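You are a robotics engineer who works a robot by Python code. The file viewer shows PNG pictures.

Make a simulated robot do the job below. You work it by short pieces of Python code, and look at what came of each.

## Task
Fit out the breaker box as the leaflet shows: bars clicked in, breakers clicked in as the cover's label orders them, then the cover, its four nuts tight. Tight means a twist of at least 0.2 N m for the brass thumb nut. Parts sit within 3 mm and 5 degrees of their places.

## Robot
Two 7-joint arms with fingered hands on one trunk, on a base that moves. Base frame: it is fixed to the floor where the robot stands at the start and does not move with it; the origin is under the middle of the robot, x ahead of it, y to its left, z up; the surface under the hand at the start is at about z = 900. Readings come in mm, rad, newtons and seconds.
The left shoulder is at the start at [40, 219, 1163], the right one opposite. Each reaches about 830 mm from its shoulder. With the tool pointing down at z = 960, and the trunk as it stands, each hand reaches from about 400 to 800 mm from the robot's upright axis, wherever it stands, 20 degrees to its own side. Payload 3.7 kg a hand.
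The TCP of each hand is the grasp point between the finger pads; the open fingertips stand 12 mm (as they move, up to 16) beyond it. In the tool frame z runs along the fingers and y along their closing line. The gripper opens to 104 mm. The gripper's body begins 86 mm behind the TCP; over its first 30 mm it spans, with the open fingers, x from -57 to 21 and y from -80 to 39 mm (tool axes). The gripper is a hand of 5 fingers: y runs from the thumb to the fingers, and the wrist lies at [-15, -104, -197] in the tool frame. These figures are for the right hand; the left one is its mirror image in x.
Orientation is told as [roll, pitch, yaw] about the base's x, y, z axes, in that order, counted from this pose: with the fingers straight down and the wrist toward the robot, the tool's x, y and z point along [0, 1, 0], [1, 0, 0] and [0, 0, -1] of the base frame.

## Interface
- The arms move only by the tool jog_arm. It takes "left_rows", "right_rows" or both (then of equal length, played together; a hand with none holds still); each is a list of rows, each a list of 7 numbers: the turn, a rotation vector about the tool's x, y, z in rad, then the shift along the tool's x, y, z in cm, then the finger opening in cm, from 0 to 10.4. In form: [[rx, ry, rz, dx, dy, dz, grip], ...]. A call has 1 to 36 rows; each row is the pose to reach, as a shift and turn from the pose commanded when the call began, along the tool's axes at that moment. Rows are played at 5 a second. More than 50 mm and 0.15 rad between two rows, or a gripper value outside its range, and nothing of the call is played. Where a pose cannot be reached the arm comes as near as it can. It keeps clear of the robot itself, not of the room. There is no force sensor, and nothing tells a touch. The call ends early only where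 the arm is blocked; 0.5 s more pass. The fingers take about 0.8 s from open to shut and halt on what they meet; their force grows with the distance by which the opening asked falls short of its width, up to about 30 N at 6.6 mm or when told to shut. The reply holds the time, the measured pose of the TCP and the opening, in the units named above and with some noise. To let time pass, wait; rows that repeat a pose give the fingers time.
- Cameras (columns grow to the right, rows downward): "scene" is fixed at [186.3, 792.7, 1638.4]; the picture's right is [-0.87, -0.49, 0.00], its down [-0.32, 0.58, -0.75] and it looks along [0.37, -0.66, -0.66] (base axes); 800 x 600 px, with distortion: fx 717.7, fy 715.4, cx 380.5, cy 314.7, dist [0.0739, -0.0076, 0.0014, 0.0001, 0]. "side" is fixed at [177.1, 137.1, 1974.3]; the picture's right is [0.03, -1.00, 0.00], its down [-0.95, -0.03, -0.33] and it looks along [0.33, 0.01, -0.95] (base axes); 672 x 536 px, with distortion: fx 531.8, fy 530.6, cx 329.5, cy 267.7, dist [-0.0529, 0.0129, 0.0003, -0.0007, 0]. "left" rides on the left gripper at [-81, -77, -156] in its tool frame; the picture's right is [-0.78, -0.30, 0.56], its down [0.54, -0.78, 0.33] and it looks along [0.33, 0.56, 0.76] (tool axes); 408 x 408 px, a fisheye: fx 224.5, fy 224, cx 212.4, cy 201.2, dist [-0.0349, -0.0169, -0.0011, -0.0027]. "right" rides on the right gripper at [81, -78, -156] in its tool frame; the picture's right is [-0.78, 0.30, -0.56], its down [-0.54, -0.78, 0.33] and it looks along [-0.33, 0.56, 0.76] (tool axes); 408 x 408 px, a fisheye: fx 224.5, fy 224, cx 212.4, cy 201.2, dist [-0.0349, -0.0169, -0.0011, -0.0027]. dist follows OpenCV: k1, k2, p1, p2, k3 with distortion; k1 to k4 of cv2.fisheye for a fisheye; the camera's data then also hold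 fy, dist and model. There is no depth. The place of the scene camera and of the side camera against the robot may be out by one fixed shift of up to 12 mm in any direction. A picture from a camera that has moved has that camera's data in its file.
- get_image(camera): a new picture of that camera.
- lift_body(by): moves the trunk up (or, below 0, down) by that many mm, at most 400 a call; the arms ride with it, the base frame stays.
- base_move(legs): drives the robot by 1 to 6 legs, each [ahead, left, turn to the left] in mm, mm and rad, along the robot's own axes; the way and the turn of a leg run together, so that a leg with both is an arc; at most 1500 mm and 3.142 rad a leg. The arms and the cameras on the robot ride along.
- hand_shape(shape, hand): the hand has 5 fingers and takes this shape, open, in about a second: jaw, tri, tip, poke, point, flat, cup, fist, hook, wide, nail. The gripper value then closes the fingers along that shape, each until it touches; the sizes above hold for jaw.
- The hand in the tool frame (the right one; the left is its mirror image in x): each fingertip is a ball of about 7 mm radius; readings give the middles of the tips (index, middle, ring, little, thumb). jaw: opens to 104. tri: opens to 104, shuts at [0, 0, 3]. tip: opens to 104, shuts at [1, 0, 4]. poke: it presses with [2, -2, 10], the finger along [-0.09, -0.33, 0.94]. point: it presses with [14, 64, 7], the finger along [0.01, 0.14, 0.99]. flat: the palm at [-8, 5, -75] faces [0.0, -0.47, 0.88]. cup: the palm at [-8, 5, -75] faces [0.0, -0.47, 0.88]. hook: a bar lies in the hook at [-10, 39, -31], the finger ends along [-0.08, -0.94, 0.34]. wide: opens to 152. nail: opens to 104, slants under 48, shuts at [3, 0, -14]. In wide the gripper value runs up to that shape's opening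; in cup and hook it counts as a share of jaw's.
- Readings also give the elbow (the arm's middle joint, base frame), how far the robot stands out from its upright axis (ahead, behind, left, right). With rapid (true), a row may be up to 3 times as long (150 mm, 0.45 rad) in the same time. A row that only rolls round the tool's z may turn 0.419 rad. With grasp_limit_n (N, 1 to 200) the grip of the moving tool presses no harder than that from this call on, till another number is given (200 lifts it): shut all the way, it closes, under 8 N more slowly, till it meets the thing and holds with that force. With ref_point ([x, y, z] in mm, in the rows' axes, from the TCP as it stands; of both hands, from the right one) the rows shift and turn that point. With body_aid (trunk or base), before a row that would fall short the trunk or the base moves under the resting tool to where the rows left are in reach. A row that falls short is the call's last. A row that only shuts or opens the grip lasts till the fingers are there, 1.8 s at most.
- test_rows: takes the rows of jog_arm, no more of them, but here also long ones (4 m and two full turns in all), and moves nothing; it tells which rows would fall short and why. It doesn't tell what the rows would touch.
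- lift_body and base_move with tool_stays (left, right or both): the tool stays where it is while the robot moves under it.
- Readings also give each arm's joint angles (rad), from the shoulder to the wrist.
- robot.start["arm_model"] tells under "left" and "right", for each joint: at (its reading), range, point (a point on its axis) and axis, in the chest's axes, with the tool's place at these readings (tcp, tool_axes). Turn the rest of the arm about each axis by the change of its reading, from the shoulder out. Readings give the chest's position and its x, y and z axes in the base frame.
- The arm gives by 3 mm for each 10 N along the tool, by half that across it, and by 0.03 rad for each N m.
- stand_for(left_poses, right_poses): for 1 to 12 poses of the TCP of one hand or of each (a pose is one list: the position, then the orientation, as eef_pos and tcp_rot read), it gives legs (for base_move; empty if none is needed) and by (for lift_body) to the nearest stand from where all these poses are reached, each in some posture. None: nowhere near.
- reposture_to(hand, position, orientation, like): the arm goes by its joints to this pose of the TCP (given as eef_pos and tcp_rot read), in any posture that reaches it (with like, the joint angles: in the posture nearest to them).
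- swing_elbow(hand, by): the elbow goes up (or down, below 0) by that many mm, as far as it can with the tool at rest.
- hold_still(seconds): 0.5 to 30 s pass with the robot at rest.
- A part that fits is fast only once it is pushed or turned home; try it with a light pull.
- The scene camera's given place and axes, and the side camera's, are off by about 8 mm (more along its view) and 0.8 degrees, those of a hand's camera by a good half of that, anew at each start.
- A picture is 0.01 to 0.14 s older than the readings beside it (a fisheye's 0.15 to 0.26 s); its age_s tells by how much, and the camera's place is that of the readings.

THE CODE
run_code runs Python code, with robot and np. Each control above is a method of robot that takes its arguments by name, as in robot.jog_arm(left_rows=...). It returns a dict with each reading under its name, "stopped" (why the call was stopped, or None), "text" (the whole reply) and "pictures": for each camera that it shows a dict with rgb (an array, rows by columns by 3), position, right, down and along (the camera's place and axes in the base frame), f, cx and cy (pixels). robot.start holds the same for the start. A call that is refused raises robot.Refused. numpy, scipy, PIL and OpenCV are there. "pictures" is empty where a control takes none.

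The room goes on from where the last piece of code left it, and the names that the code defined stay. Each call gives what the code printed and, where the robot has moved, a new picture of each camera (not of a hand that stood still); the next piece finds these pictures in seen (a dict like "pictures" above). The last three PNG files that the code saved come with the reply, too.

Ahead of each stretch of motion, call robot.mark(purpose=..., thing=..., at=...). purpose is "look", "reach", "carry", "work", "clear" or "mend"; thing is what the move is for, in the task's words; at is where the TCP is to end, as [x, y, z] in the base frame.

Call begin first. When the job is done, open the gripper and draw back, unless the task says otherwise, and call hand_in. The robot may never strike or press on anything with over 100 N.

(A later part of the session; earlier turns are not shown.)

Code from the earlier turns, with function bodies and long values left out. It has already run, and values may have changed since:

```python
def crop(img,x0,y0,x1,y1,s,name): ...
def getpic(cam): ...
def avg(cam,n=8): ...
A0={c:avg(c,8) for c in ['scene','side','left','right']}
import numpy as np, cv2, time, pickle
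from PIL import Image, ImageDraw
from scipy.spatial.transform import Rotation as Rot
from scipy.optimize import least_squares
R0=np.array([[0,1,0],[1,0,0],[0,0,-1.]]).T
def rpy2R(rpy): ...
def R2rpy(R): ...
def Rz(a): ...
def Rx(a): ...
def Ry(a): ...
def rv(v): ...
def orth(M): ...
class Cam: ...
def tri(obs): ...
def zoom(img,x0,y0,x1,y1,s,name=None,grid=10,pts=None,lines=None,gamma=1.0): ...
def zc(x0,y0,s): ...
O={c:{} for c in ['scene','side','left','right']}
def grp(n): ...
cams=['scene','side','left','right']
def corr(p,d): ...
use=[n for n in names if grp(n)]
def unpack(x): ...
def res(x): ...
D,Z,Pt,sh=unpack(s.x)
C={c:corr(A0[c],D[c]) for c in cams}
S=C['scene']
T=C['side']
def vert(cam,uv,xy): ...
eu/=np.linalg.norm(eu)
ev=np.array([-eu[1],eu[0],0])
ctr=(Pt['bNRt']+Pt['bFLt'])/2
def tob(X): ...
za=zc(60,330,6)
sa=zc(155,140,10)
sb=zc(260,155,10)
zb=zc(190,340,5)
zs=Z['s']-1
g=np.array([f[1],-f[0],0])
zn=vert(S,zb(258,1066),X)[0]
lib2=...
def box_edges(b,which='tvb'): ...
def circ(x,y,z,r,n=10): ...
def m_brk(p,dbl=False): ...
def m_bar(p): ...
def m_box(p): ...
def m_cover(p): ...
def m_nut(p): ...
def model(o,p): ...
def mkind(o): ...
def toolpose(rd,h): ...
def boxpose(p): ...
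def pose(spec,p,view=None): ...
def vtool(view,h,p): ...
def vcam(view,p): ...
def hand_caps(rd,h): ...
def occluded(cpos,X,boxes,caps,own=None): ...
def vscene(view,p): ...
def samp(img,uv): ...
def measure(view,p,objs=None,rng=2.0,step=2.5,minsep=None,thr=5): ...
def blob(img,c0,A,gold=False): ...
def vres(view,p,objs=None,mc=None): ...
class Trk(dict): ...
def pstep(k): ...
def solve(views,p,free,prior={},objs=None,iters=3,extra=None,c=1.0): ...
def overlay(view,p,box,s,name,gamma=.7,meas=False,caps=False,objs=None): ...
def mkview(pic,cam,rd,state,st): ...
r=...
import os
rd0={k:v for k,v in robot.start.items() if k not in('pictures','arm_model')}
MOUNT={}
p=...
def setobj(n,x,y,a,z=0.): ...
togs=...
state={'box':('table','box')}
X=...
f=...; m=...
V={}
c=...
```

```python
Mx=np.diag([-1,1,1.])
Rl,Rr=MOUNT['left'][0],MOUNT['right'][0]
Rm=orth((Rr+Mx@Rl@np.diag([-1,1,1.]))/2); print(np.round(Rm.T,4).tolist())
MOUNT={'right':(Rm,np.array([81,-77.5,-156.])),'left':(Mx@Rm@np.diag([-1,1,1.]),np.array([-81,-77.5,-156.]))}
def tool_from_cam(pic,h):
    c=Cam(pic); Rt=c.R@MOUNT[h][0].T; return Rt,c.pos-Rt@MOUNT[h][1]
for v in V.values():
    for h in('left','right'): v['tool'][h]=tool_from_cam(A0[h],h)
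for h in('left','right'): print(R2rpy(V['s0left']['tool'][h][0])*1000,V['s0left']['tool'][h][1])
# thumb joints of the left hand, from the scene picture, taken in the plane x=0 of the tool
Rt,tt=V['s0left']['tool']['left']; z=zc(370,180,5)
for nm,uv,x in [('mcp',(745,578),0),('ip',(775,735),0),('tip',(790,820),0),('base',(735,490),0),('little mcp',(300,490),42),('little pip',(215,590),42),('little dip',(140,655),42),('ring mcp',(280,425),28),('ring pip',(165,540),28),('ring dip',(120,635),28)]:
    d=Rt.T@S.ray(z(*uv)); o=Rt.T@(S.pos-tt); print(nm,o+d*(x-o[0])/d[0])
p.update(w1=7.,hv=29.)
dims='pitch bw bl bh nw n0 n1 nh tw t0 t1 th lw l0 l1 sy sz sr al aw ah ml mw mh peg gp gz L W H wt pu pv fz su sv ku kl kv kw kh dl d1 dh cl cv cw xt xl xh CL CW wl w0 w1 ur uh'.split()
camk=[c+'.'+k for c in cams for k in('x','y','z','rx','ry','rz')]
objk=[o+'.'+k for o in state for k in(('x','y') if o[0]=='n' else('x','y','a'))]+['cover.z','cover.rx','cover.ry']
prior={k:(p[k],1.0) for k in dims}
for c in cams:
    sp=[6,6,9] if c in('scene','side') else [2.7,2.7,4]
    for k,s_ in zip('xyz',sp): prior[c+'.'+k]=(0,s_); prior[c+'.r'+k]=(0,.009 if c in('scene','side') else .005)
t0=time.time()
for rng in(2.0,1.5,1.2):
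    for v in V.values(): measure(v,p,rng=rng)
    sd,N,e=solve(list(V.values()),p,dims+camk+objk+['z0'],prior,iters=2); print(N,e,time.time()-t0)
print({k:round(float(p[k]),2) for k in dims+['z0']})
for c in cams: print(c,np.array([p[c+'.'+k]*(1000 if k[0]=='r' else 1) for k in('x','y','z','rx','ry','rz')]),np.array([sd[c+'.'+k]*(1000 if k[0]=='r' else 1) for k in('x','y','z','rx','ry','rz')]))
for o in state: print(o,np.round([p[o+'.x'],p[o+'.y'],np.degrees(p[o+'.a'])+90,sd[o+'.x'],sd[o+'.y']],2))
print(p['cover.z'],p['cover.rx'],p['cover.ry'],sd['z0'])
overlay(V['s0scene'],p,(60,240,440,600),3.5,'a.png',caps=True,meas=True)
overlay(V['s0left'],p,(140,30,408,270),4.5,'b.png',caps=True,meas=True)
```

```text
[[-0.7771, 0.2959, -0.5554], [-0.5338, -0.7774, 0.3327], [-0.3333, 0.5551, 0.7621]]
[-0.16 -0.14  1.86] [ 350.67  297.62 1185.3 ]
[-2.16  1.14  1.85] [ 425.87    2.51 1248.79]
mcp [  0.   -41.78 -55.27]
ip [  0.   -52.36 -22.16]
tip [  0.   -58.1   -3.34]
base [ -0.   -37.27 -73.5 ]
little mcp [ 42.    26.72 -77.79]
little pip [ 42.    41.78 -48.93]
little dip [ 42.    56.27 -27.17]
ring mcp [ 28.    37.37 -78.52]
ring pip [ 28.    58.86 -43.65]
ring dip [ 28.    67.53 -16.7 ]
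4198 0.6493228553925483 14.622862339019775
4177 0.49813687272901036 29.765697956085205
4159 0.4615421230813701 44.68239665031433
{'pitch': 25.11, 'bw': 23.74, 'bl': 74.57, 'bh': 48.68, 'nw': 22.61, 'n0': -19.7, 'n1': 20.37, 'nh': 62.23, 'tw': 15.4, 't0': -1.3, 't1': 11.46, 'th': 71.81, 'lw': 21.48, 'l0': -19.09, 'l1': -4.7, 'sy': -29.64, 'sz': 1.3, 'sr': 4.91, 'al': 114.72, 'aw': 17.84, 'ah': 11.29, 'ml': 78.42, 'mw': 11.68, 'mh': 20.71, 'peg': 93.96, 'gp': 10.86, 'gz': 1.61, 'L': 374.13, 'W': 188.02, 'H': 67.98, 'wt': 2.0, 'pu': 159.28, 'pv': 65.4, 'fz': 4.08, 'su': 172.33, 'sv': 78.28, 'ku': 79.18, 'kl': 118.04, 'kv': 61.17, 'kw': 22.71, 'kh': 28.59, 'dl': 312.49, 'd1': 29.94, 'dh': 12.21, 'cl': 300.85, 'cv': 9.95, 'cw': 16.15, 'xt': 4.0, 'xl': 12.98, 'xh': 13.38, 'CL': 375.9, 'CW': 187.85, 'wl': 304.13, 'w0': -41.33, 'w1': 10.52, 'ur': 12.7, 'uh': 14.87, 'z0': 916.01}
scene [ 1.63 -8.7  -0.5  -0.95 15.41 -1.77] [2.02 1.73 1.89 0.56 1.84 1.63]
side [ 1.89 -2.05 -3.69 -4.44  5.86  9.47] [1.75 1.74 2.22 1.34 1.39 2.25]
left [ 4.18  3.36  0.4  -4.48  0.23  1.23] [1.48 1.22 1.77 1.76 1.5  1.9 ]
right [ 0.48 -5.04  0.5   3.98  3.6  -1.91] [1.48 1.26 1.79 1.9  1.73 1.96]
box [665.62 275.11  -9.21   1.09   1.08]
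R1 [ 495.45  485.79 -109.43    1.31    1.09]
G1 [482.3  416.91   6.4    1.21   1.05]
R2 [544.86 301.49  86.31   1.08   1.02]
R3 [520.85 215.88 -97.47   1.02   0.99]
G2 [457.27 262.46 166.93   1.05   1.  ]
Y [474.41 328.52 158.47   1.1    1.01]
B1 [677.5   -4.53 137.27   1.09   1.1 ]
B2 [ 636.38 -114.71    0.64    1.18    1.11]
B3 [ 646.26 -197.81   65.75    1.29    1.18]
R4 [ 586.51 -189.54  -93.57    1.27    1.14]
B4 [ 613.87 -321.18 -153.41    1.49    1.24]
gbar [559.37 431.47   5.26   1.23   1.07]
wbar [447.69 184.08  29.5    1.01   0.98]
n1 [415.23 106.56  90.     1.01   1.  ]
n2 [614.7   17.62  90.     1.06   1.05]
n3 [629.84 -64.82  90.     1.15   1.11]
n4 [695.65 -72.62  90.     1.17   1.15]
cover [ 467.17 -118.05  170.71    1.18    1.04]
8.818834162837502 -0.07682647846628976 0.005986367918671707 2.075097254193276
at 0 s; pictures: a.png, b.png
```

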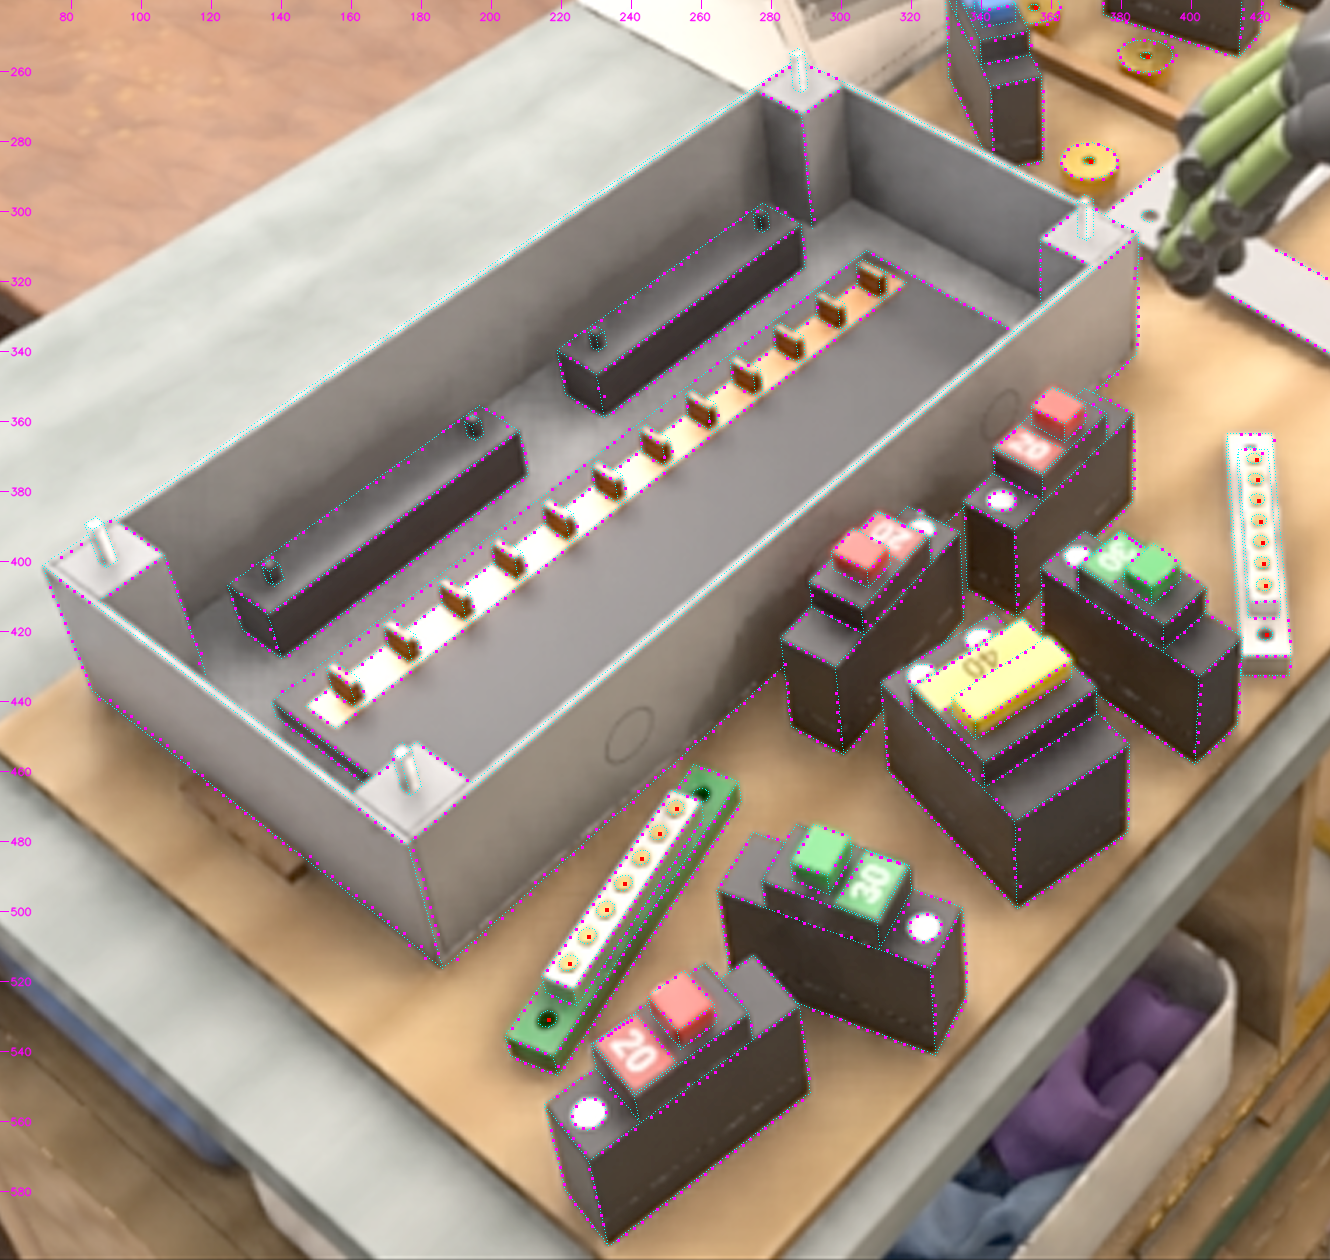

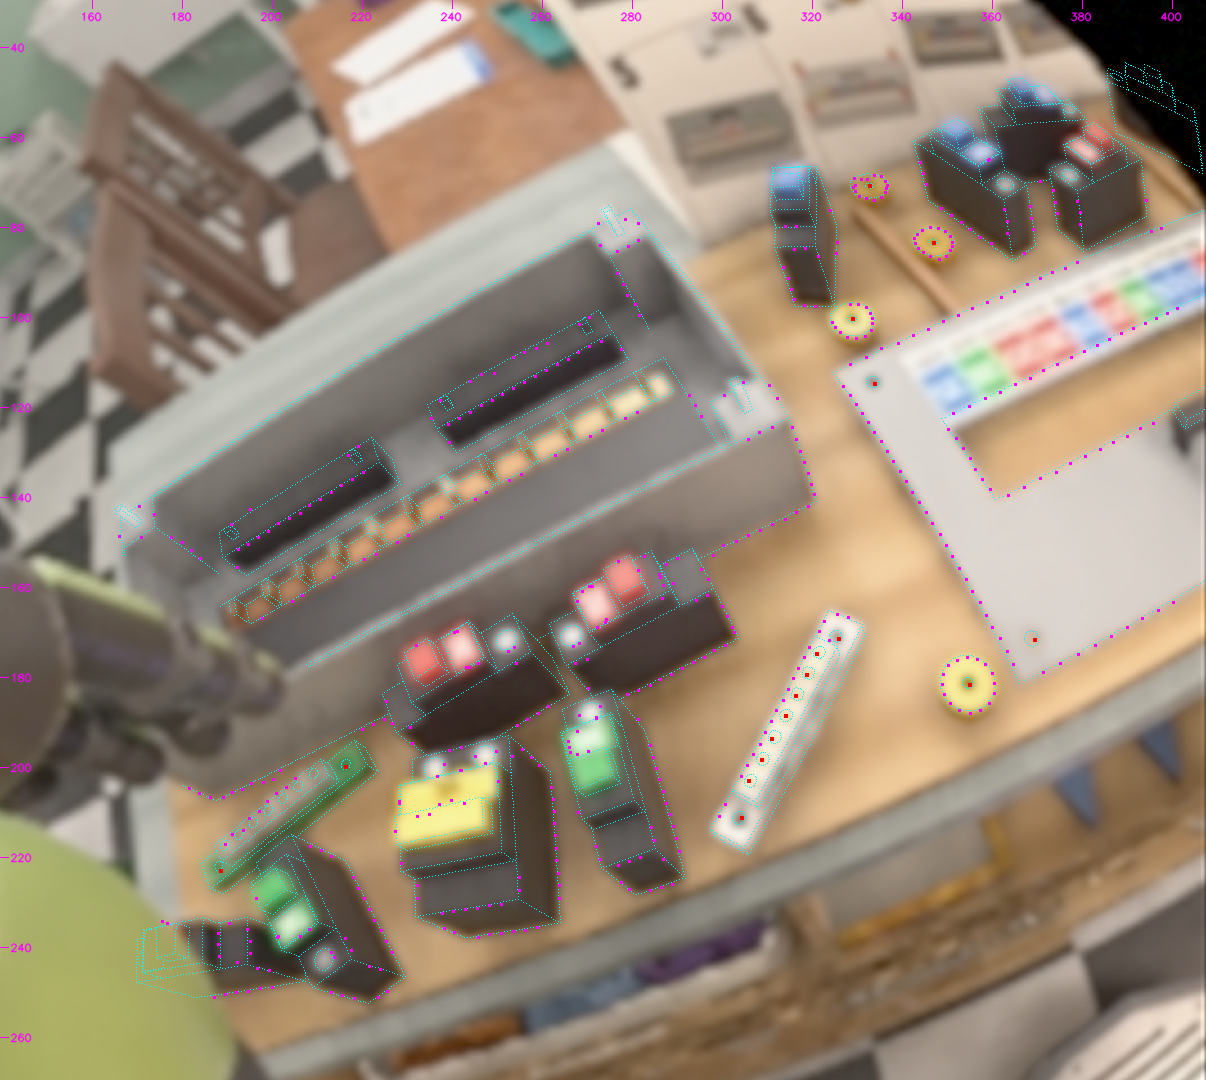

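```python
lib3=r'''
AM=robot.start['arm_model']
def _rod(ax,th):
    K=np.array([[0,-ax[2],ax[1]],[ax[2],0,-ax[0]],[-ax[1],ax[0],0]]); return np.eye(3)+np.sin(th)*K+(1-np.cos(th))*K@K
ARM={}
for h in('left','right'):
    m=AM[h]; ax=np.array(m['axis'],float); ax/=np.linalg.norm(ax,axis=1,keepdims=True)
    ARM[h]=dict(at=np.array(m['at']),rng=np.array(m['range']),pt=np.array(m['point'],float),ax=ax,tcp=np.array(m['tcp'],float),R=orth(np.array(m['tool_axes']).T))
def fk(h,q,full=False):
    a=ARM[h]; R=np.eye(3); t=np.zeros(3); Ps=[];As=[]
    for i in range(7):
        Ps.append(R@a['pt'][i]+t); As.append(R@a['ax'][i])
        Ri=_rod(a['ax'][i],q[i]-a['at'][i]); t=t+R@(a['pt'][i]-Ri@a['pt'][i]); R=R@Ri
    out=(R@a['R'],R@a['tcp']+t)
    return out+(np.array(Ps),np.array(As)) if full else out
def logR(R):
    w=np.array([R[2,1]-R[1,2],R[0,2]-R[2,0],R[1,0]-R[0,1]])/2; s=np.linalg.norm(w); c=(np.trace(R)-1)/2
    if s<1e-6 and c<0: return Rot.from_matrix(R).as_rotvec()
    return w*(np.arctan2(s,c)/s if s>1e-9 else 1)
def ik(h,R,t,q0,it=40,center=0.15):
    a=ARM[h]; q=np.array(q0,float); lo,hi=a['rng'].T
    for k in range(it):
        Rq,tq,Ps,As=fk(h,q,True); e=np.r_[(t-tq)/300,logR(R@Rq.T)]
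        J=np.vstack([np.cross(As,tq-Ps).T/300,As.T])
        gq=(np.exp(-(q-lo)/.2)-np.exp(-(hi-q)/.2))*center*(k<it-6)
        w=np.ones(7)
        for rep in range(3):
            Jw=J*w; Jp=Jw.T@np.linalg.inv(Jw@Jw.T+1e-4*np.eye(6))
            dq=w*(Jp@e+(np.eye(7)-Jp@Jw)@gq); bad=((q+dq<lo)&(q<lo+1e-3))|((q+dq>hi)&(q>hi-1e-3))
            if not bad.any(): break
            w[bad]=0
        m=np.abs(dq).max(); q=np.clip(q+dq*min(1,.35/max(m,1e-9)),lo,hi)
        if m<2e-3 and k>2: break
    Rq,tq=fk(h,q); return q,np.linalg.norm(t-tq)+300*np.linalg.norm(logR(R@Rq.T)),np.minimum(q-lo,hi-q).min()
def chestT(x,y,hd,z): return Rz(hd),np.array([x,y,z])
def ikw(h,R,t,q0,ch,**k): return ik(h,ch[0].T@R,ch[0].T@(np.asarray(t,float)-ch[1]),q0,**k)
def TR(yaw,pitch=0,roll=0): return Rz(np.radians(yaw))@Ry(np.radians(pitch))@Rx(np.radians(roll))@R0
def b2w(u,v,z):
    Rb,tb=boxpose(p); return tb+Rb@[u,v,z]
'''
open('lib3.py','w').write(lib3); exec(lib3)
for h in('left','right'):
    Rq,tq,Ps,As=fk(h,rd0[h+'_joint angles'],True); print(h,np.linalg.norm(Ps[3]-Ps[1]),np.linalg.norm(Ps[5]-Ps[3]))
def sweep(h,t,ch,pitch=0):
    out={}
    q0,e,m=ikw(h,TR(-30 if h=='left' else 30,pitch),t,rd0[h+'_joint angles'],ch,it=80)
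    for sgn in(1,-1):
        q=q0.copy()
        for yaw in np.arange(-30 if h=='left' else 30,sgn*300,sgn*15):
            q,e,m=ikw(h,TR(yaw,pitch),t,q,ch,it=25)
            if e>2: break
            out[yaw]=(q.copy(),m)
    return out
for x in (0,80):
  for zc_ in (1162,1232):
    ch=chestT(x,0,0,zc_)
    for nm,t in [('Y',[474,328,976]),('slot1',b2w(-126,-15,72)),('slot9',b2w(63,-15,72)),('bar',b2w(-79,61,47))]:
        o=sweep('left',np.array(t,float),ch); print(x,zc_,nm,(min(o),max(o)) if o else None)
o=sweep('left',np.array([474,328,976.]),chestT(0,0,0,1232))
for y in sorted(o): print(y,o[y][0],round(o[y][1],2))
zoom(A0['side']['rgb'],200,300,520,536,4,'a.png',grid=20)
zoom(A0['scene']['rgb'],400,330,800,600,3,'b.png',grid=20)
```

```text
left 317.83638837838674 293.4381329650361
right 317.79781005716046 293.46768035919087
0 1162 Y (np.int64(-150), np.int64(135))
0 1162 slot1 None
0 1162 slot9 (np.int64(-30), np.int64(0))
0 1162 bar None
0 1232 Y (np.int64(-105), np.int64(105))
0 1232 slot1 None
0 1232 slot9 None
0 1232 bar None
80 1162 Y (np.int64(-210), np.int64(120))
80 1162 slot1 (np.int64(-45), np.int64(75))
80 1162 slot9 (np.int64(-75), np.int64(30))
80 1162 bar None
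80 1232 Y (np.int64(-210), np.int64(105))
80 1232 slot1 (np.int64(-30), np.int64(60))
80 1232 slot9 (np.int64(-60), np.int64(15))
80 1232 bar None
-105 [-1.15  2.36  0.52  1.22  2.86 -1.24 -2.03] 0.0
-90 [-1.15  2.21  0.65  1.34  2.71 -1.08 -1.73] 0.0
-75 [-1.08  2.12  0.62  1.48  2.65 -0.89 -1.47] 0.07
-60 [-1.    2.06  0.56  1.61  2.52 -0.68 -1.17] 0.16
-45 [-0.91  2.02  0.48  1.74  2.26 -0.51 -0.72] 0.24
-30 [-0.81  2.05  0.35  1.86  1.83 -0.36 -0.06] 0.35
-15 [-0.73  2.16  0.23  1.95  1.2  -0.33  0.85] 0.41
0 [-0.81  2.1   0.38  2.02  0.95 -0.6   1.27] 0.34
15 [-0.85  2.16  0.42  2.06  0.88 -0.8   1.62] 0.3
30 [-0.91  2.25  0.48  2.06  0.93 -0.98  1.89] 0.25
45 [-0.96  2.33  0.54  2.02  1.04 -1.14  2.1 ] 0.19
60 [-1.01  2.41  0.59  1.95  1.19 -1.26  2.28] 0.14
75 [-1.06  2.47  0.64  1.85  1.34 -1.37  2.43] 0.09
90 [-1.1   2.53  0.68  1.74  1.5  -1.46  2.56] 0.04
105 [-1.15  2.57  0.71  1.61  1.65 -1.55  2.69] 0.0
at 0 s; pictures: a.png, b.png
```

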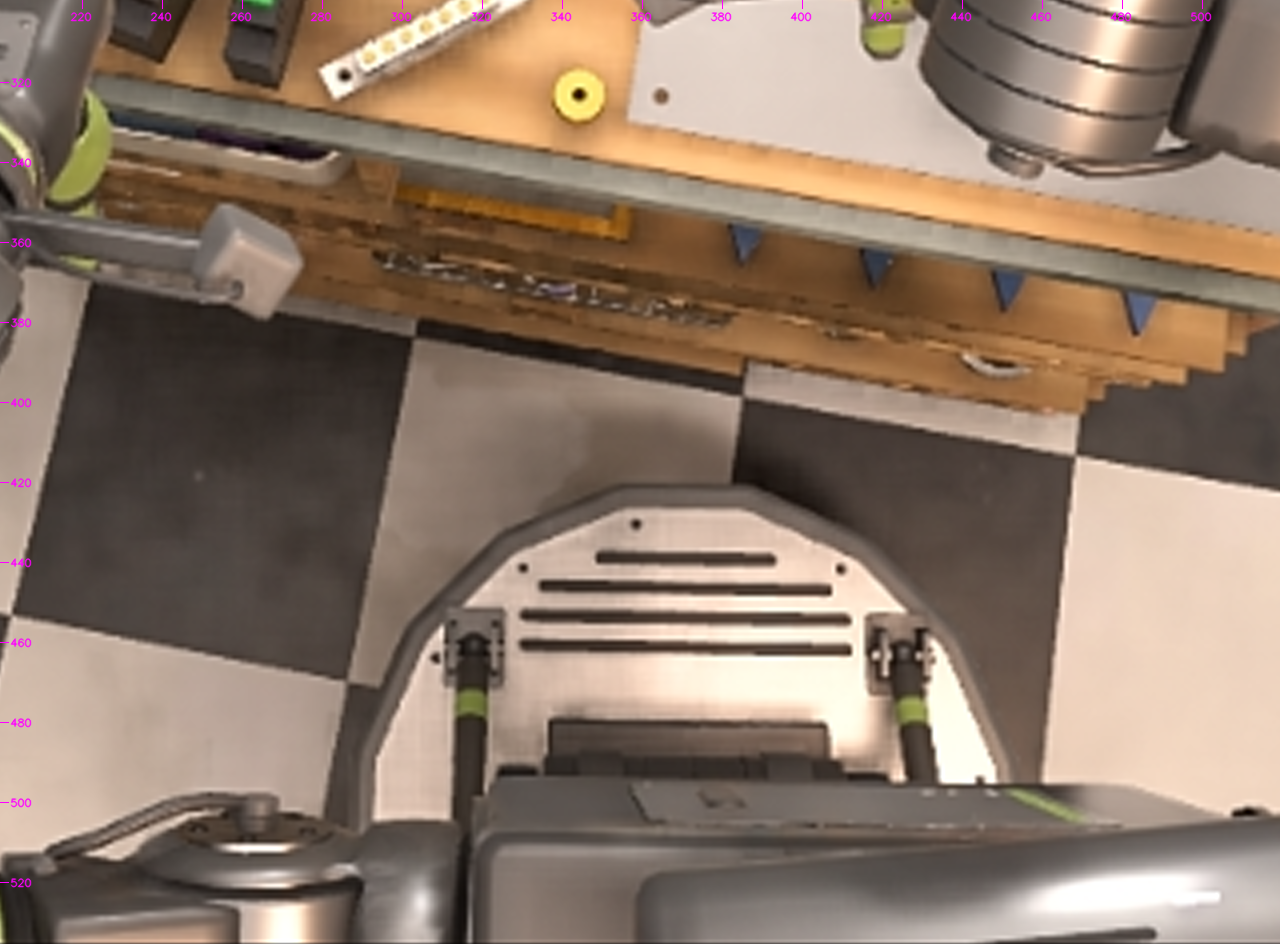

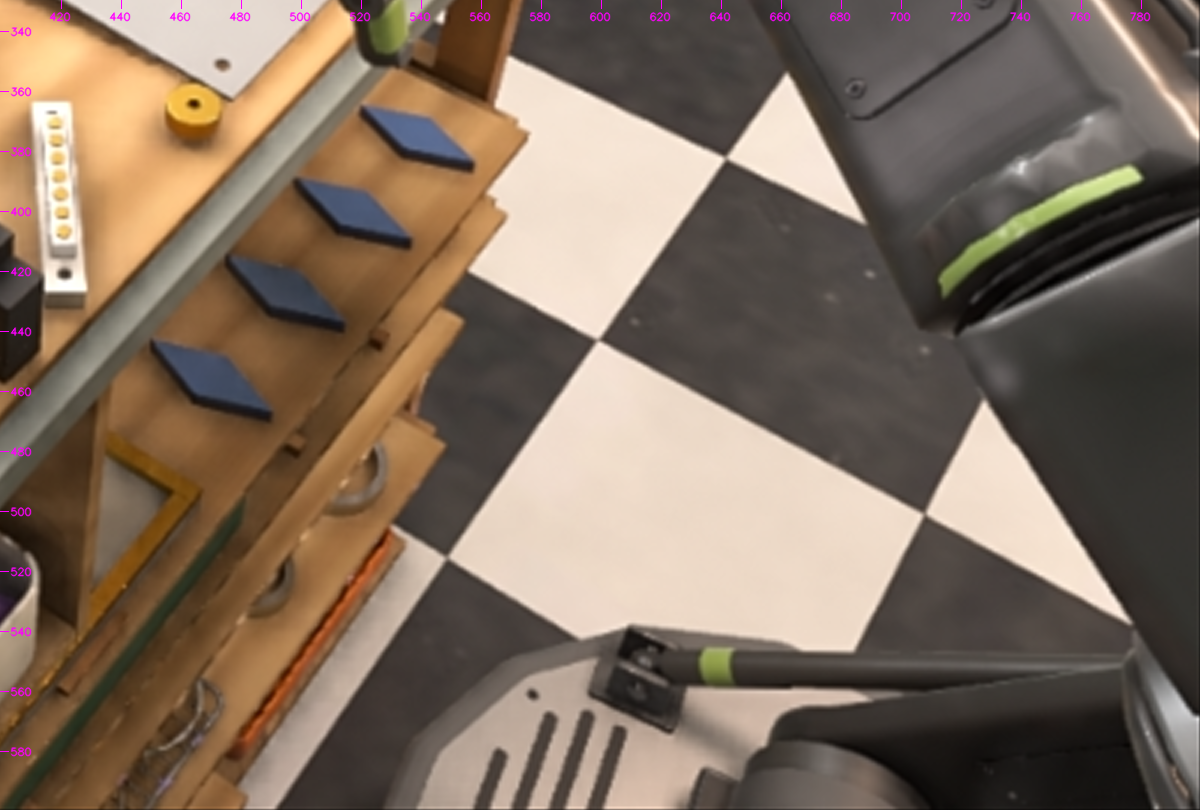

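```python
S=vcam(V['s0scene'],p); T=vcam(V['s0side'],p); CL=vcam(V['s0left'],p); CR=vcam(V['s0right'],p)
a=zc(200,300,4); b=zc(400,330,3)
for nm,u,v in [('shelf top',a(1227,366),b(529,134)),('shelf2',a(1186,382),b(508,215)),('shelf3',a(1105,397),b(465,322)),('shelf4',a(1084,414),b(446,445)),('rhomb',a(1137,336),b(473,166)),('rhomb',a(744,266),b(272,415)),('floor',a(1075,456),b(446,557)),('bolt',a(841,569),b(532,694))]:
    X,r=tri([(T,u),(S,v)]); print(nm,X,r)
for zb_ in (150,200,250):
  print(zb_,[T.onz(a(*q),zb_)[:2].round().tolist() for q in [(360,760),(405,630),(490,535),(615,486),(750,485),(870,540),(955,630),(1012,770)]])
print('table edge',[T.onz(a(*q),905).round().tolist() for q in [(110,105),(600,185),(1270,303)]])
print('floor',[T.onz(a(*q),0).round().tolist() for q in [(414,336),(743,397),(1075,456),(348,681),(13,615)]],[S.onz(b(*q),0).round().tolist() for q in [(446,557),(598,340),(727,158),(925,513)]])
for zz in (100,):
  print([T.onz(a(*q),zz).round().tolist() for q in [(270,305),(420,322),(740,376),(1084,414)]])
print(robot.stand_for(left_poses=[list(b2w(-79,61,47))+[0,0,-0.16],list(b2w(79,61,47))+[0,0,-0.16],[474,328,976,0,0,2.76]]))
zoom(A0['left']['rgb'],180,170,408,408,5,'a.png',grid=20)
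zoom(A0['right']['rgb'],0,180,240,408,5,'b.png',grid=20)
```

```text
shelf top [ 320.01 -330.93  563.17] [ 0.02  0.85 -0.61 -0.25]
shelf2 [ 318.21 -327.87  482.72] [ 0.01  0.38 -0.26 -0.11]
shelf3 [ 320.81 -294.79  394.57] [-0.03 -1.59  1.08  0.44]
shelf4 [ 317.77 -326.41  210.34] [ 0.    0.24 -0.16 -0.07]
rhomb [ 340.41 -268.76  576.97] [-0.01 -0.31  0.22  0.09]
rhomb [382.39 -12.49 575.34] [-0.   -0.06  0.03  0.01]
floor [ 297.9  -367.6    12.84] [-0.   -0.22  0.14  0.06]
bolt [ 195.21 -117.31  260.16] [ 0.   -0.07  0.04  0.02]
150 [[43.0, 256.0], [143.0, 223.0], [219.0, 156.0], [260.0, 53.0], [262.0, -60.0], [219.0, -158.0], [149.0, -226.0], [42.0, -267.0]]
200 [[47.0, 253.0], [144.0, 221.0], [218.0, 155.0], [258.0, 55.0], [260.0, -54.0], [218.0, -150.0], [150.0, -216.0], [46.0, -256.0]]
250 [[50.0, 249.0], [145.0, 218.0], [217.0, 154.0], [255.0, 57.0], [258.0, -49.0], [217.0, -142.0], [151.0, -206.0], [49.0, -245.0]]
table edge [[411.0, 347.0, 905.0], [374.0, 95.0, 905.0], [319.0, -243.0, 905.0]]
floor [[397.0, 230.0, 0.0], [347.0, -70.0, 0.0], [298.0, -371.0, 0.0], [97.0, 279.0, 0.0], [146.0, 578.0, 0.0]] [[299.0, -377.0, 0.0], [249.0, -678.0, 0.0], [199.0, -980.0, 0.0], [-52.0, -630.0, 0.0]]
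[[411.0, 352.0, 100.0], [398.0, 221.0, 100.0], [356.0, -58.0, 100.0], [327.0, -355.0, 100.0]]
{'stopped': None, 'text': 'legs: [[75.0, 75.0, 0.0], [0.0, 0.0, -0.262]]\nby: 0.0', 'legs': [[75.0, 75.0, 0.0], [0.0, 0.0, -0.262]], 'by': 0.0, 'pictures': {}}
at 0 s; pictures: scene, side, a.png, b.png
```

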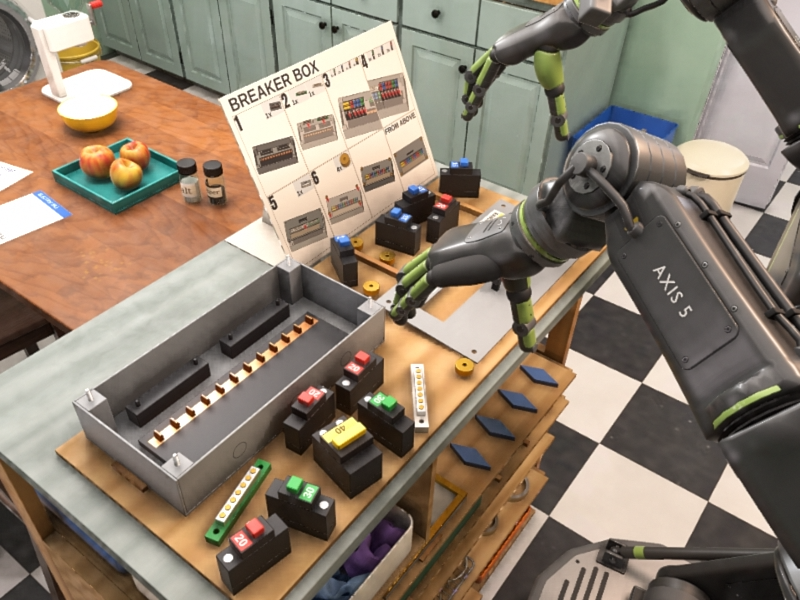

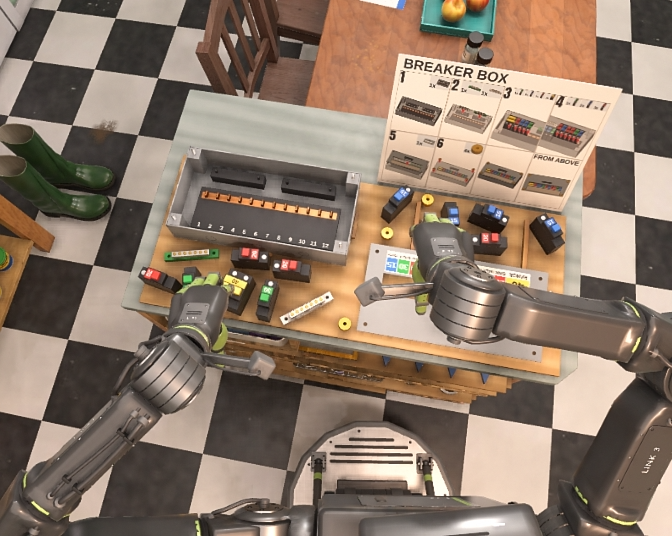

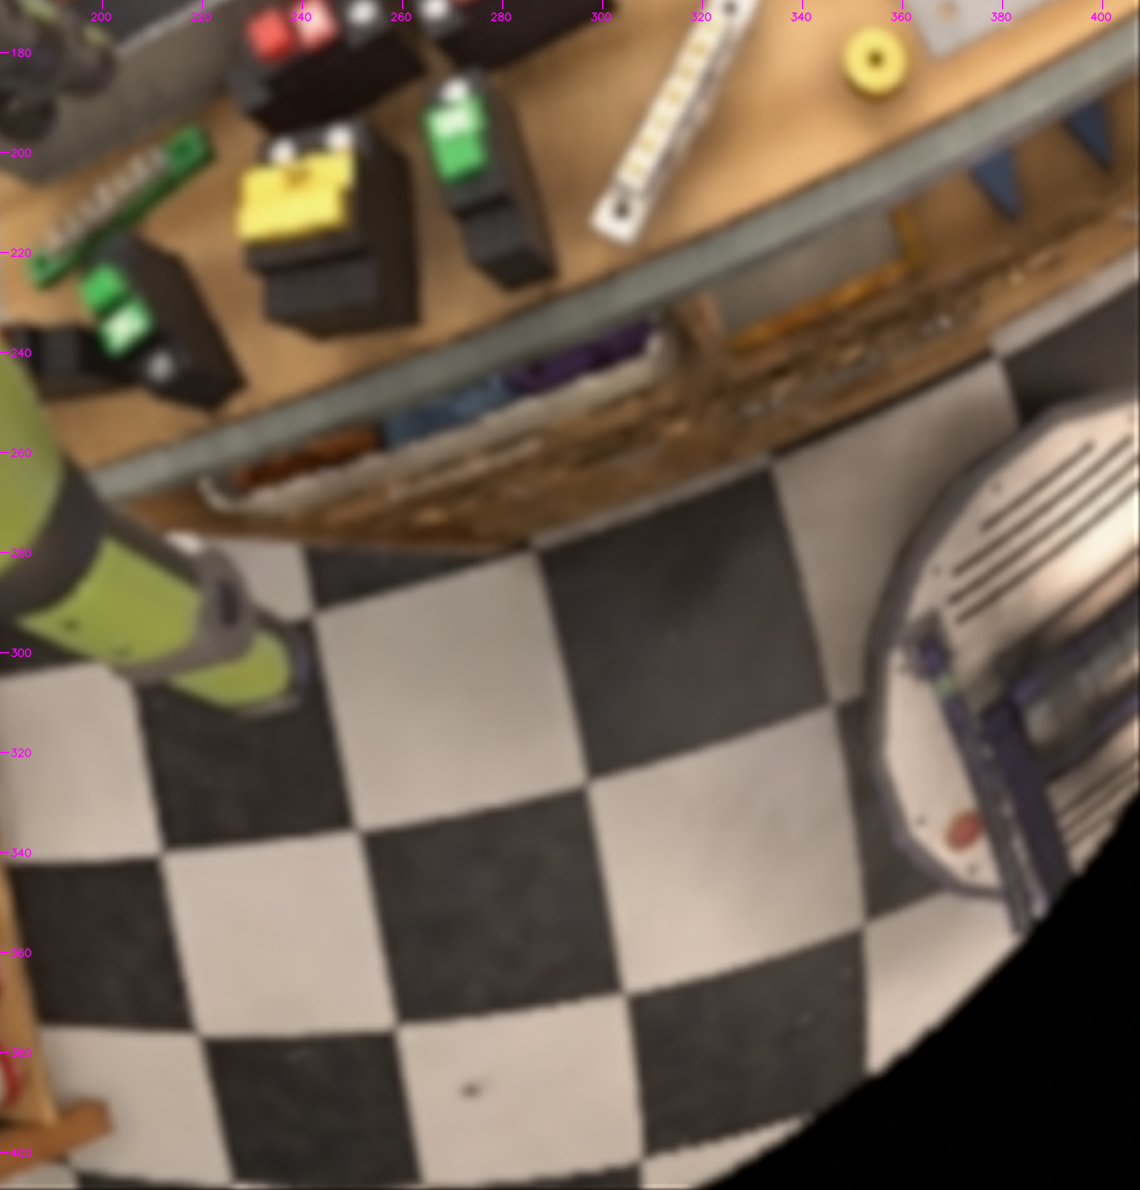

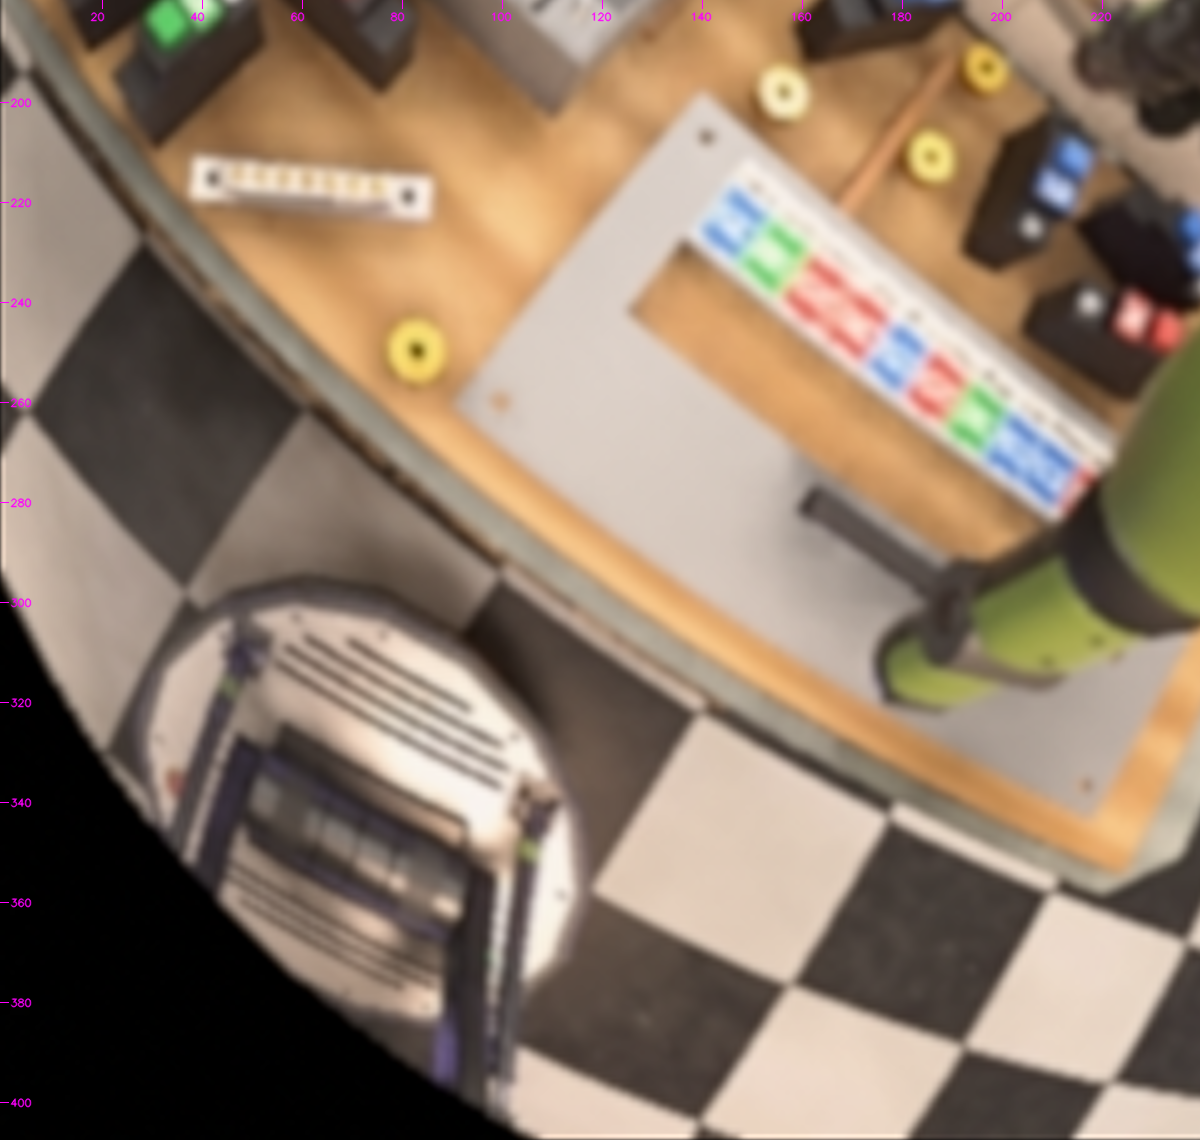

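```python
# floor corners
p.update({'fl.x':347.,'fl.y':-70.,'fl.a':np.radians(-9.3),'fl.s':304.8})
def floorX(ij,p):
    ij=np.asarray(ij,float); return np.c_[ij*p['fl.s'],np.zeros(len(ij))]@Rz(p['fl.a']).T+[p['fl.x'],p['fl.y'],0]
def saddle(img,c0,A):
    # symmetric-point fit
    g=np.array([(a,b) for a in np.linspace(-1,1,9) for b in np.linspace(-1,1,9) if a*a+b*b<=1.01]); d=g@A.T; G=img.mean(2)
    def f(c): return (samp(G,c+d)-samp(G,c-d))[:,0]
    best=min(((np.abs(f(c0+[i,j])).mean()/(samp(G,c0+[i,j]+d).std()+1e-3),i,j) for i in range(-4,5) for j in range(-4,5)))
    c=c0+best[1:]
    for it in range(8):
        r=f(c); J=np.stack([(f(c+e)-f(c-e))/.6 for e in(np.array([.3,0]),np.array([0,.3]))],1); c=c-np.clip(np.linalg.lstsq(J,r,rcond=None)[0],-1,1)
    v=samp(G,c+d)[:,0]; pat=np.sign(g[:,0]*g[:,1]); cc=np.corrcoef(v,pat)[0,1]
    return c,np.abs(f(c)).mean()/(v.std()+1e-3),cc,v.std()
def floor_meas(v,p):
    cam=vcam(v,p); out=[]
    for i in range(-4,7):
        for j in range(-7,8):
            X=floorX([[i,j],[i+.15,j],[i,j+.15]],p)
            if (X[0]-cam.pos)@cam.R[:,2]/np.linalg.norm(X[0]-cam.pos)<.45: continue
            u=cam.proj(X); Hh,Ww=v['img'].shape[:2]
            if not(12<u[0,0]<Ww-12 and 12<u[0,1]<Hh-12): continue
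            A=np.stack([u[1]-u[0],u[2]-u[0]],1); sv=np.linalg.svd(A)[1]
            if sv[1]<2.5: continue
            A=A*min(1,7/sv[1])
            c,e,cc,sd_=saddle(v['img'],u[0],A)
            if e<.15 and abs(cc)>.8 and sd_>20 and np.linalg.norm(c-u[0])<5: out.append((i,j,*c))
    v['fl']=np.array(out).reshape(-1,4)
_vres=vres
def vres(view,p,objs=None,mc=None):
    r=_vres(view,p,objs,mc)
    if len(view.get('fl',[])) and (objs is None or 'fl' in objs):
        r=np.r_[r,((vcam(view,p).proj(floorX(view['fl'][:,:2],p))-view['fl'][:,2:])/.12).ravel()]
    return r
for k,v in V.items():
    floor_meas(v,p); print(k,len(v['fl']),np.round(vcam(v,p).proj(floorX(v['fl'][:,:2],p))-v['fl'][:,2:],1).tolist())
flk=['fl.x','fl.y','fl.a','fl.s']
for k in dims: prior[k]=(p[k],3.)
def report():
    for c in cams: print(c,np.array([p[c+'.'+k]*(1000 if k[0]=='r' else 1) for k in('x','y','z','rx','ry','rz')]),np.array([sd.get(c+'.'+k,0)*(1000 if k[0]=='r' else 1) for k in('x','y','z','rx','ry','rz')]))
    print('box',np.round([p['box.x'],p['box.y'],np.degrees(p['box.a'])+90,p['z0'],sd.get('box.x',0),sd.get('box.y',0),sd.get('z0',0)],2))
sd,N,e=solve(list(V.values()),p,dims+camk+objk+['z0']+flk,prior,iters=3,c=5); print(N,e)
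for v in V.values(): measure(v,p,rng=1.2)
sd,N,e=solve(list(V.values()),p,dims+camk+objk+['z0']+flk,prior,iters=4); print(N,e)
report(); print({k:round(float(p[k]),2) for k in dims+flk})
for k,v in V.items(): print(k,np.round(vcam(v,p).proj(floorX(v['fl'][:,:2],p))-v['fl'][:,2:],2).tolist())
```

```text
s0scene 4 [[-0.1, 1.7], [-0.2, 1.4], [-0.3, 1.5], [-0.4, 1.8]]
s0side 17 [[-0.4, 0.3], [-1.2, 0.3], [0.0, 0.1], [0.1, 0.2], [-1.0, 0.1], [-0.8, -0.1], [-0.2, 0.2], [-0.2, 0.4], [-0.7, -0.5], [-0.8, -0.6], [-0.4, 0.4], [-0.6, -0.5], [-0.8, -0.6], [-1.1, -0.8], [-0.4, -0.5], [-0.7, -0.7], [-0.5, 0.6]]
s0left 7 [[0.1, -0.3], [0.1, -0.2], [0.2, -0.1], [0.4, -0.1], [0.4, -0.1], [0.4, -0.0], [0.4, 0.0]]
s0right 8 [[0.3, -0.5], [0.5, -0.5], [0.6, -0.5], [0.2, -0.4], [0.4, -0.4], [0.2, -0.3], [0.4, -0.3], [0.4, -0.2]]
4231 0.4674277749783699
4157 0.44875391146332955
scene [-0.66 -5.41 -6.03 -2.   15.32 -1.65] [1.96 1.3  2.35 0.33 1.75 1.56]
side [ 5.91 -3.02 -7.39 -5.35  2.31 10.08] [1.22 1.02 2.68 0.3  0.79 2.2 ]
left [ 5.41  4.45  2.86 -5.64  0.19  1.89] [1.35 0.97 1.69 1.36 1.02 1.79]
right [-1.75 -3.48  2.71  5.72  6.08 -1.5 ] [1.32 1.01 1.71 1.37 1.   1.79]
box [669.71 276.67  -9.26 908.08   1.05   1.08   1.36]
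{'pitch': 25.43, 'bw': 24.03, 'bl': 75.4, 'bh': 49.3, 'nw': 23.35, 'n0': -20.03, 'n1': 20.73, 'nh': 63.37, 'tw': 15.67, 't0': -1.53, 't1': 11.61, 'th': 72.87, 'lw': 21.67, 'l0': -19.09, 'l1': -4.8, 'sy': -29.93, 'sz': 1.33, 'sr': 4.95, 'al': 115.93, 'aw': 18.04, 'ah': 11.47, 'ml': 79.18, 'mw': 11.84, 'mh': 20.99, 'peg': 94.75, 'gp': 10.98, 'gz': 1.72, 'L': 378.66, 'W': 189.92, 'H': 68.89, 'wt': 1.99, 'pu': 161.01, 'pv': 66.11, 'fz': 4.43, 'su': 172.39, 'sv': 79.11, 'ku': 80.03, 'kl': 119.5, 'kv': 61.69, 'kw': 22.97, 'kh': 29.2, 'dl': 316.02, 'd1': 30.21, 'dh': 12.49, 'cl': 303.84, 'cv': 10.0, 'cw': 16.3, 'xt': 3.73, 'xl': 14.02, 'xh': 13.38, 'CL': 376.54, 'CW': 189.94, 'wl': 303.47, 'w0': -41.77, 'w1': 10.79, 'ur': 12.82, 'uh': 15.12, 'fl.x': 345.96, 'fl.y': -67.19, 'fl.a': -0.16, 'fl.s': 304.8}
s0scene [[-0.05, -0.01], [-0.02, 0.02], [-0.01, -0.01], [0.03, 0.05]]
s0side [[0.05, -0.06], [-0.06, 0.03], [-0.03, -0.09], [-0.02, 0.03], [-0.02, 0.04], [0.02, 0.06], [-0.0, -0.03], [0.1, 0.08], [-0.04, -0.07], [0.04, -0.02], [0.01, 0.05], [-0.0, 0.02], [-0.05, -0.01], [-0.03, -0.05], [0.08, 0.03], [-0.01, -0.03], [0.03, 0.07]]
s0left [[-0.09, -0.07], [-0.17, -0.04], [-0.14, 0.01], [0.08, -0.05], [0.06, 0.08], [0.01, 0.08], [0.05, 0.07]]
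s0right [[0.04, -0.07], [0.08, -0.05], [0.07, -0.02], [-0.03, -0.07], [0.06, -0.03], [-0.06, 0.01], [0.04, 0.07], [0.04, 0.07]]
at 0 s; pictures: none, as the robot has not moved
```

```python
p['pitch']=25.4; p['fl.s']=304.8
for o in state: print(o,np.round([p[o+'.x'],p[o+'.y'],np.degrees(p[o+'.a'])+90],1))
BY=np.degrees(p['box.a'])+90
def slot_u(s): return (s-6.5)*25.4
VB=-15.8
def ang(o): return (np.degrees(p[o+'.a'])+90+180)%360-180
def seedq(h,br):
    return np.array([[-0.6,2.0,0.4,1.6,1.2,-0.4,0.8],[2.0,0.5,-1.4,1.5,-1.3,1.2,-1.6]][br])
def follow(h,poses,q,ch,n=8):
    mm=9; Q=[]
    for (ta,ya),(tb,yb) in zip(poses[:-1],poses[1:]):
        k=max(2,int(abs(yb-ya)/20)+1,int(np.linalg.norm(tb-ta)/120))
        for s in np.linspace(0,1,k+1)[1:]:
            q,e,m=ikw(h,TR(ya+(yb-ya)*s),ta+(tb-ta)*s,q,ch,it=16)
            if e>2: return -e/100,q
            mm=min(mm,m)
    return mm,q
# reach map of yaw ranges relative to the chest, left arm, by posture branch
for br in(0,1):
  print('branch',br)
  for dz in (1110,1162,1230):
    print('chest z',dz)
    for x in (350,420,490,560):
        row=[]
        for y in (450,300,150,0,-150):
            ch=chestT(0,0,0,dz); t=np.array([x,y,972.])
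            q0,e,m=ikw('left',TR(-30),t,seedq('left',br),ch,it=60)
            if e>2: row.append('     none   '); continue
            lim=[]
            for sgn in(-1,1):
                q=q0.copy(); last=-30
                for yaw in np.arange(-30,sgn*300,sgn*15):
                    q,e,m=ikw('left',TR(yaw),t,q,ch,it=14)
                    if e>2 or m<.02: break
                    last=yaw
                lim.append(last)
            row.append('%5d..%4d '%tuple(lim))
        print(x,''.join(row))
```

```text
box [669.7 276.7  -9.3]
R1 [ 497.8  489.6 -109.5]
G1 [484.4 419.9   6.4]
R2 [547.5 303.2  86.4]
R3 [523.3 216.7 -97.5]
G2 [459.  263.7 166.9]
Y [476.4 330.5 158.4]
B1 [681.6  -6.  137.2]
B2 [ 639.9 -117.3    0.7]
B3 [ 649.6 -200.9   65.7]
R4 [ 589.4 -192.5  -93.5]
B4 [ 616.9 -325.4 -153.4]
gbar [562.4 434.7   5.2]
wbar [449.3 184.5  29.5]
n1 [416.5 106.2  90. ]
n2 [618.   16.4  90. ]
n3 [633.4 -66.9  90. ]
n4 [699.8 -74.7  90. ]
cover [ 469.3 -119.1  170.7]
branch 0
chest z 1110
350  -180.. 165  -225..   0  -165.. -30      none        none   
420  -165.. 165  -195.. 105  -135..  15      none        none   
490   -90.. 135  -120..  75  -105..  15      none        none   
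560   -45..  90   -75..  60   -60.. -15      none        none   
chest z 1162
350  -180.. 150  -225.. -15   -30.. -30      none        none   
420  -150.. 165  -195.. 105  -120..  15      none        none   
490   -75.. 135   -90..  75   -90..   0      none        none   
560   -30..  90   -60..  45   -45.. -15      none        none   
chest z 1230
350  -180..  90  -225..   0   -60.. -30      none        none   
420   -90.. 165  -120..  90   -45..   0      none        none   
490   -45..   0   -60..  60   -60.. -15      none        none   
560   -30.. -30   -30.. -30   -30.. -30      none        none   
branch 1
chest z 1110
350      none     -30..   0   -45.. -30   -75.. 285   -75..  30 
420      none     -30.. 285   -45.. 285   -60.. 285   -75..  30 
490      none        none     -45.. 285   -45.. 105   -60..  30 
560      none        none     -30.. 105   -45..  90   -45..  15 
chest z 1162
350      none     -30.. -15   -30.. -30   -75.. 285   -75..  30 
420      none     -30.. 285   -45.. 285   -60.. 285   -75..  30 
490      none        none     -45.. 285   -60.. 120   -60..  30 
560      none        none     -30.. 120   -45..  90   -45..  15 
chest z 1230
350  -105..  90   -75..   0   -60.. -30   -75.. 270   -75..  30 
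420      none     -30.. 285   -45.. 285   -60.. 285   -75..  30 
490      none     -30.. -30   -45.. 285   -60.. 135   -60..  30 
560      none        none     -30.. 135   -45..  90   -45..  15
at 0 s; pictures: none, as the robot has not moved
```

```python
CMD={h:(R0.copy(),V['s0left']['tool'][h][1].copy()) for h in('left','right')}
CH=chestT(0,0,0,1162)
def mkrow(Rc,tc,R,t,g): return [float(x) for x in np.r_[Rot.from_matrix(Rc.T@R).as_rotvec(),Rc.T@(np.asarray(t,float)-tc)/10,g/10]]
def vtest(h,way,ch,dy=45):
    # way: list of (pos,yaw) in the world, for the stand ch; tested from the present posture
    Rc,tc=CMD[h]; hd=np.degrees(np.arctan2(ch[0][1,0],ch[0][0,0])); rows=[]; idx=[]; last=(tc,0.)
    for i,w in enumerate(way):
        t=CH[0]@(ch[0].T@(np.array(w[0],float)-ch[1]))+CH[1]; y=w[1]-hd; n=max(1,int(np.ceil(abs(y-last[1])/dy)))
        for s in np.linspace(0,1,n+1)[1:]:
            rows.append(mkrow(Rc,tc,TR(last[1]+(y-last[1])*s,*w[2:]),last[0]+(t-last[0])*s,80)); idx.append(i)
        last=(t,y)
    r=robot.test_rows(**{h+'_rows':rows}); return r,idx
t0=time.time()
up=np.array([0,0,90.])
def pick(o): return np.array([p[o+'.x'],p[o+'.y'],p['z0']+58])
def place(s): return b2w(slot_u(s),VB,12.5+58)
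ch=chestT(95,100,np.radians(-30),1162)
r,idx=vtest('left',[(pick('Y')+up,-201.6),(pick('Y'),-201.6),(pick('Y')+up,-201.6),(place(1.5)+up,BY),(place(1.5),BY)],ch); print(r,idx,time.time()-t0)
ch=chestT(95,100,np.radians(-55),1162)
r,idx=vtest('left',[(pick('B3')+up,-114),(pick('B3'),-114),(pick('B3')+up,-114),(place(4)+up,BY-180),(place(4),BY-180)],ch); print(r,idx,time.time()-t0)
```

```text
{'stopped': None, 'text': 'every row is in reach\nleft fingertips at the last pose, as now bent (base frame): [[406.0, 565.0, 977.0], [401.0, 582.0, 976.0], [395.0, 598.0, 980.0], [387.0, 611.0, 999.0], [294.0, 529.0, 978.0]]', 'every row is in reach': '', 'left fingertips at the last pose, as now bent (base frame)': [[406.0, 565.0, 977.0], [401.0, 582.0, 976.0], [395.0, 598.0, 980.0], [387.0, 611.0, 999.0], [294.0, 529.0, 978.0]], 'pictures': {}} [0, 0, 0, 0, 1, 2, 3, 3, 3, 3, 3, 4] 0.4155597686767578
{'stopped': None, 'text': 'left hand would fall short: row 6 (row 6: joint 6 at its end (1 is at the shoulder); short by 210.0 mm and 0.506 rad; another posture of the arm reaches the last pose; with body_aid the robot looks for a place from which the rows are in reach)\nleft fingertips at the last pose, as now bent (base frame): [[83.0, 564.0, 976.0], [95.0, 552.0, 975.0], [106.0, 539.0, 979.0], [119.0, 531.0, 999.0], [169.0, 644.0, 977.0]]', 'left hand would fall short': 'row 6 (row 6: joint 6 at its end (1 is at the shoulder); short by 210.0 mm and 0.506 rad; another posture of the arm reaches the last pose; with body_aid the robot looks for a place from which the rows are in reach)', 'left fingertips at the last pose, as now bent (base frame)': [[83.0, 564.0, 976.0], [95.0, 552.0, 975.0], [106.0, 539.0, 979.0], [119.0, 531.0, 999.0], [169.0, 644.0, 977.0]], 'pictures': {}} [0, 0,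 1, 2, 3, 3, 4] 0.8915717601776123
at 0 s; pictures: scene, side
```

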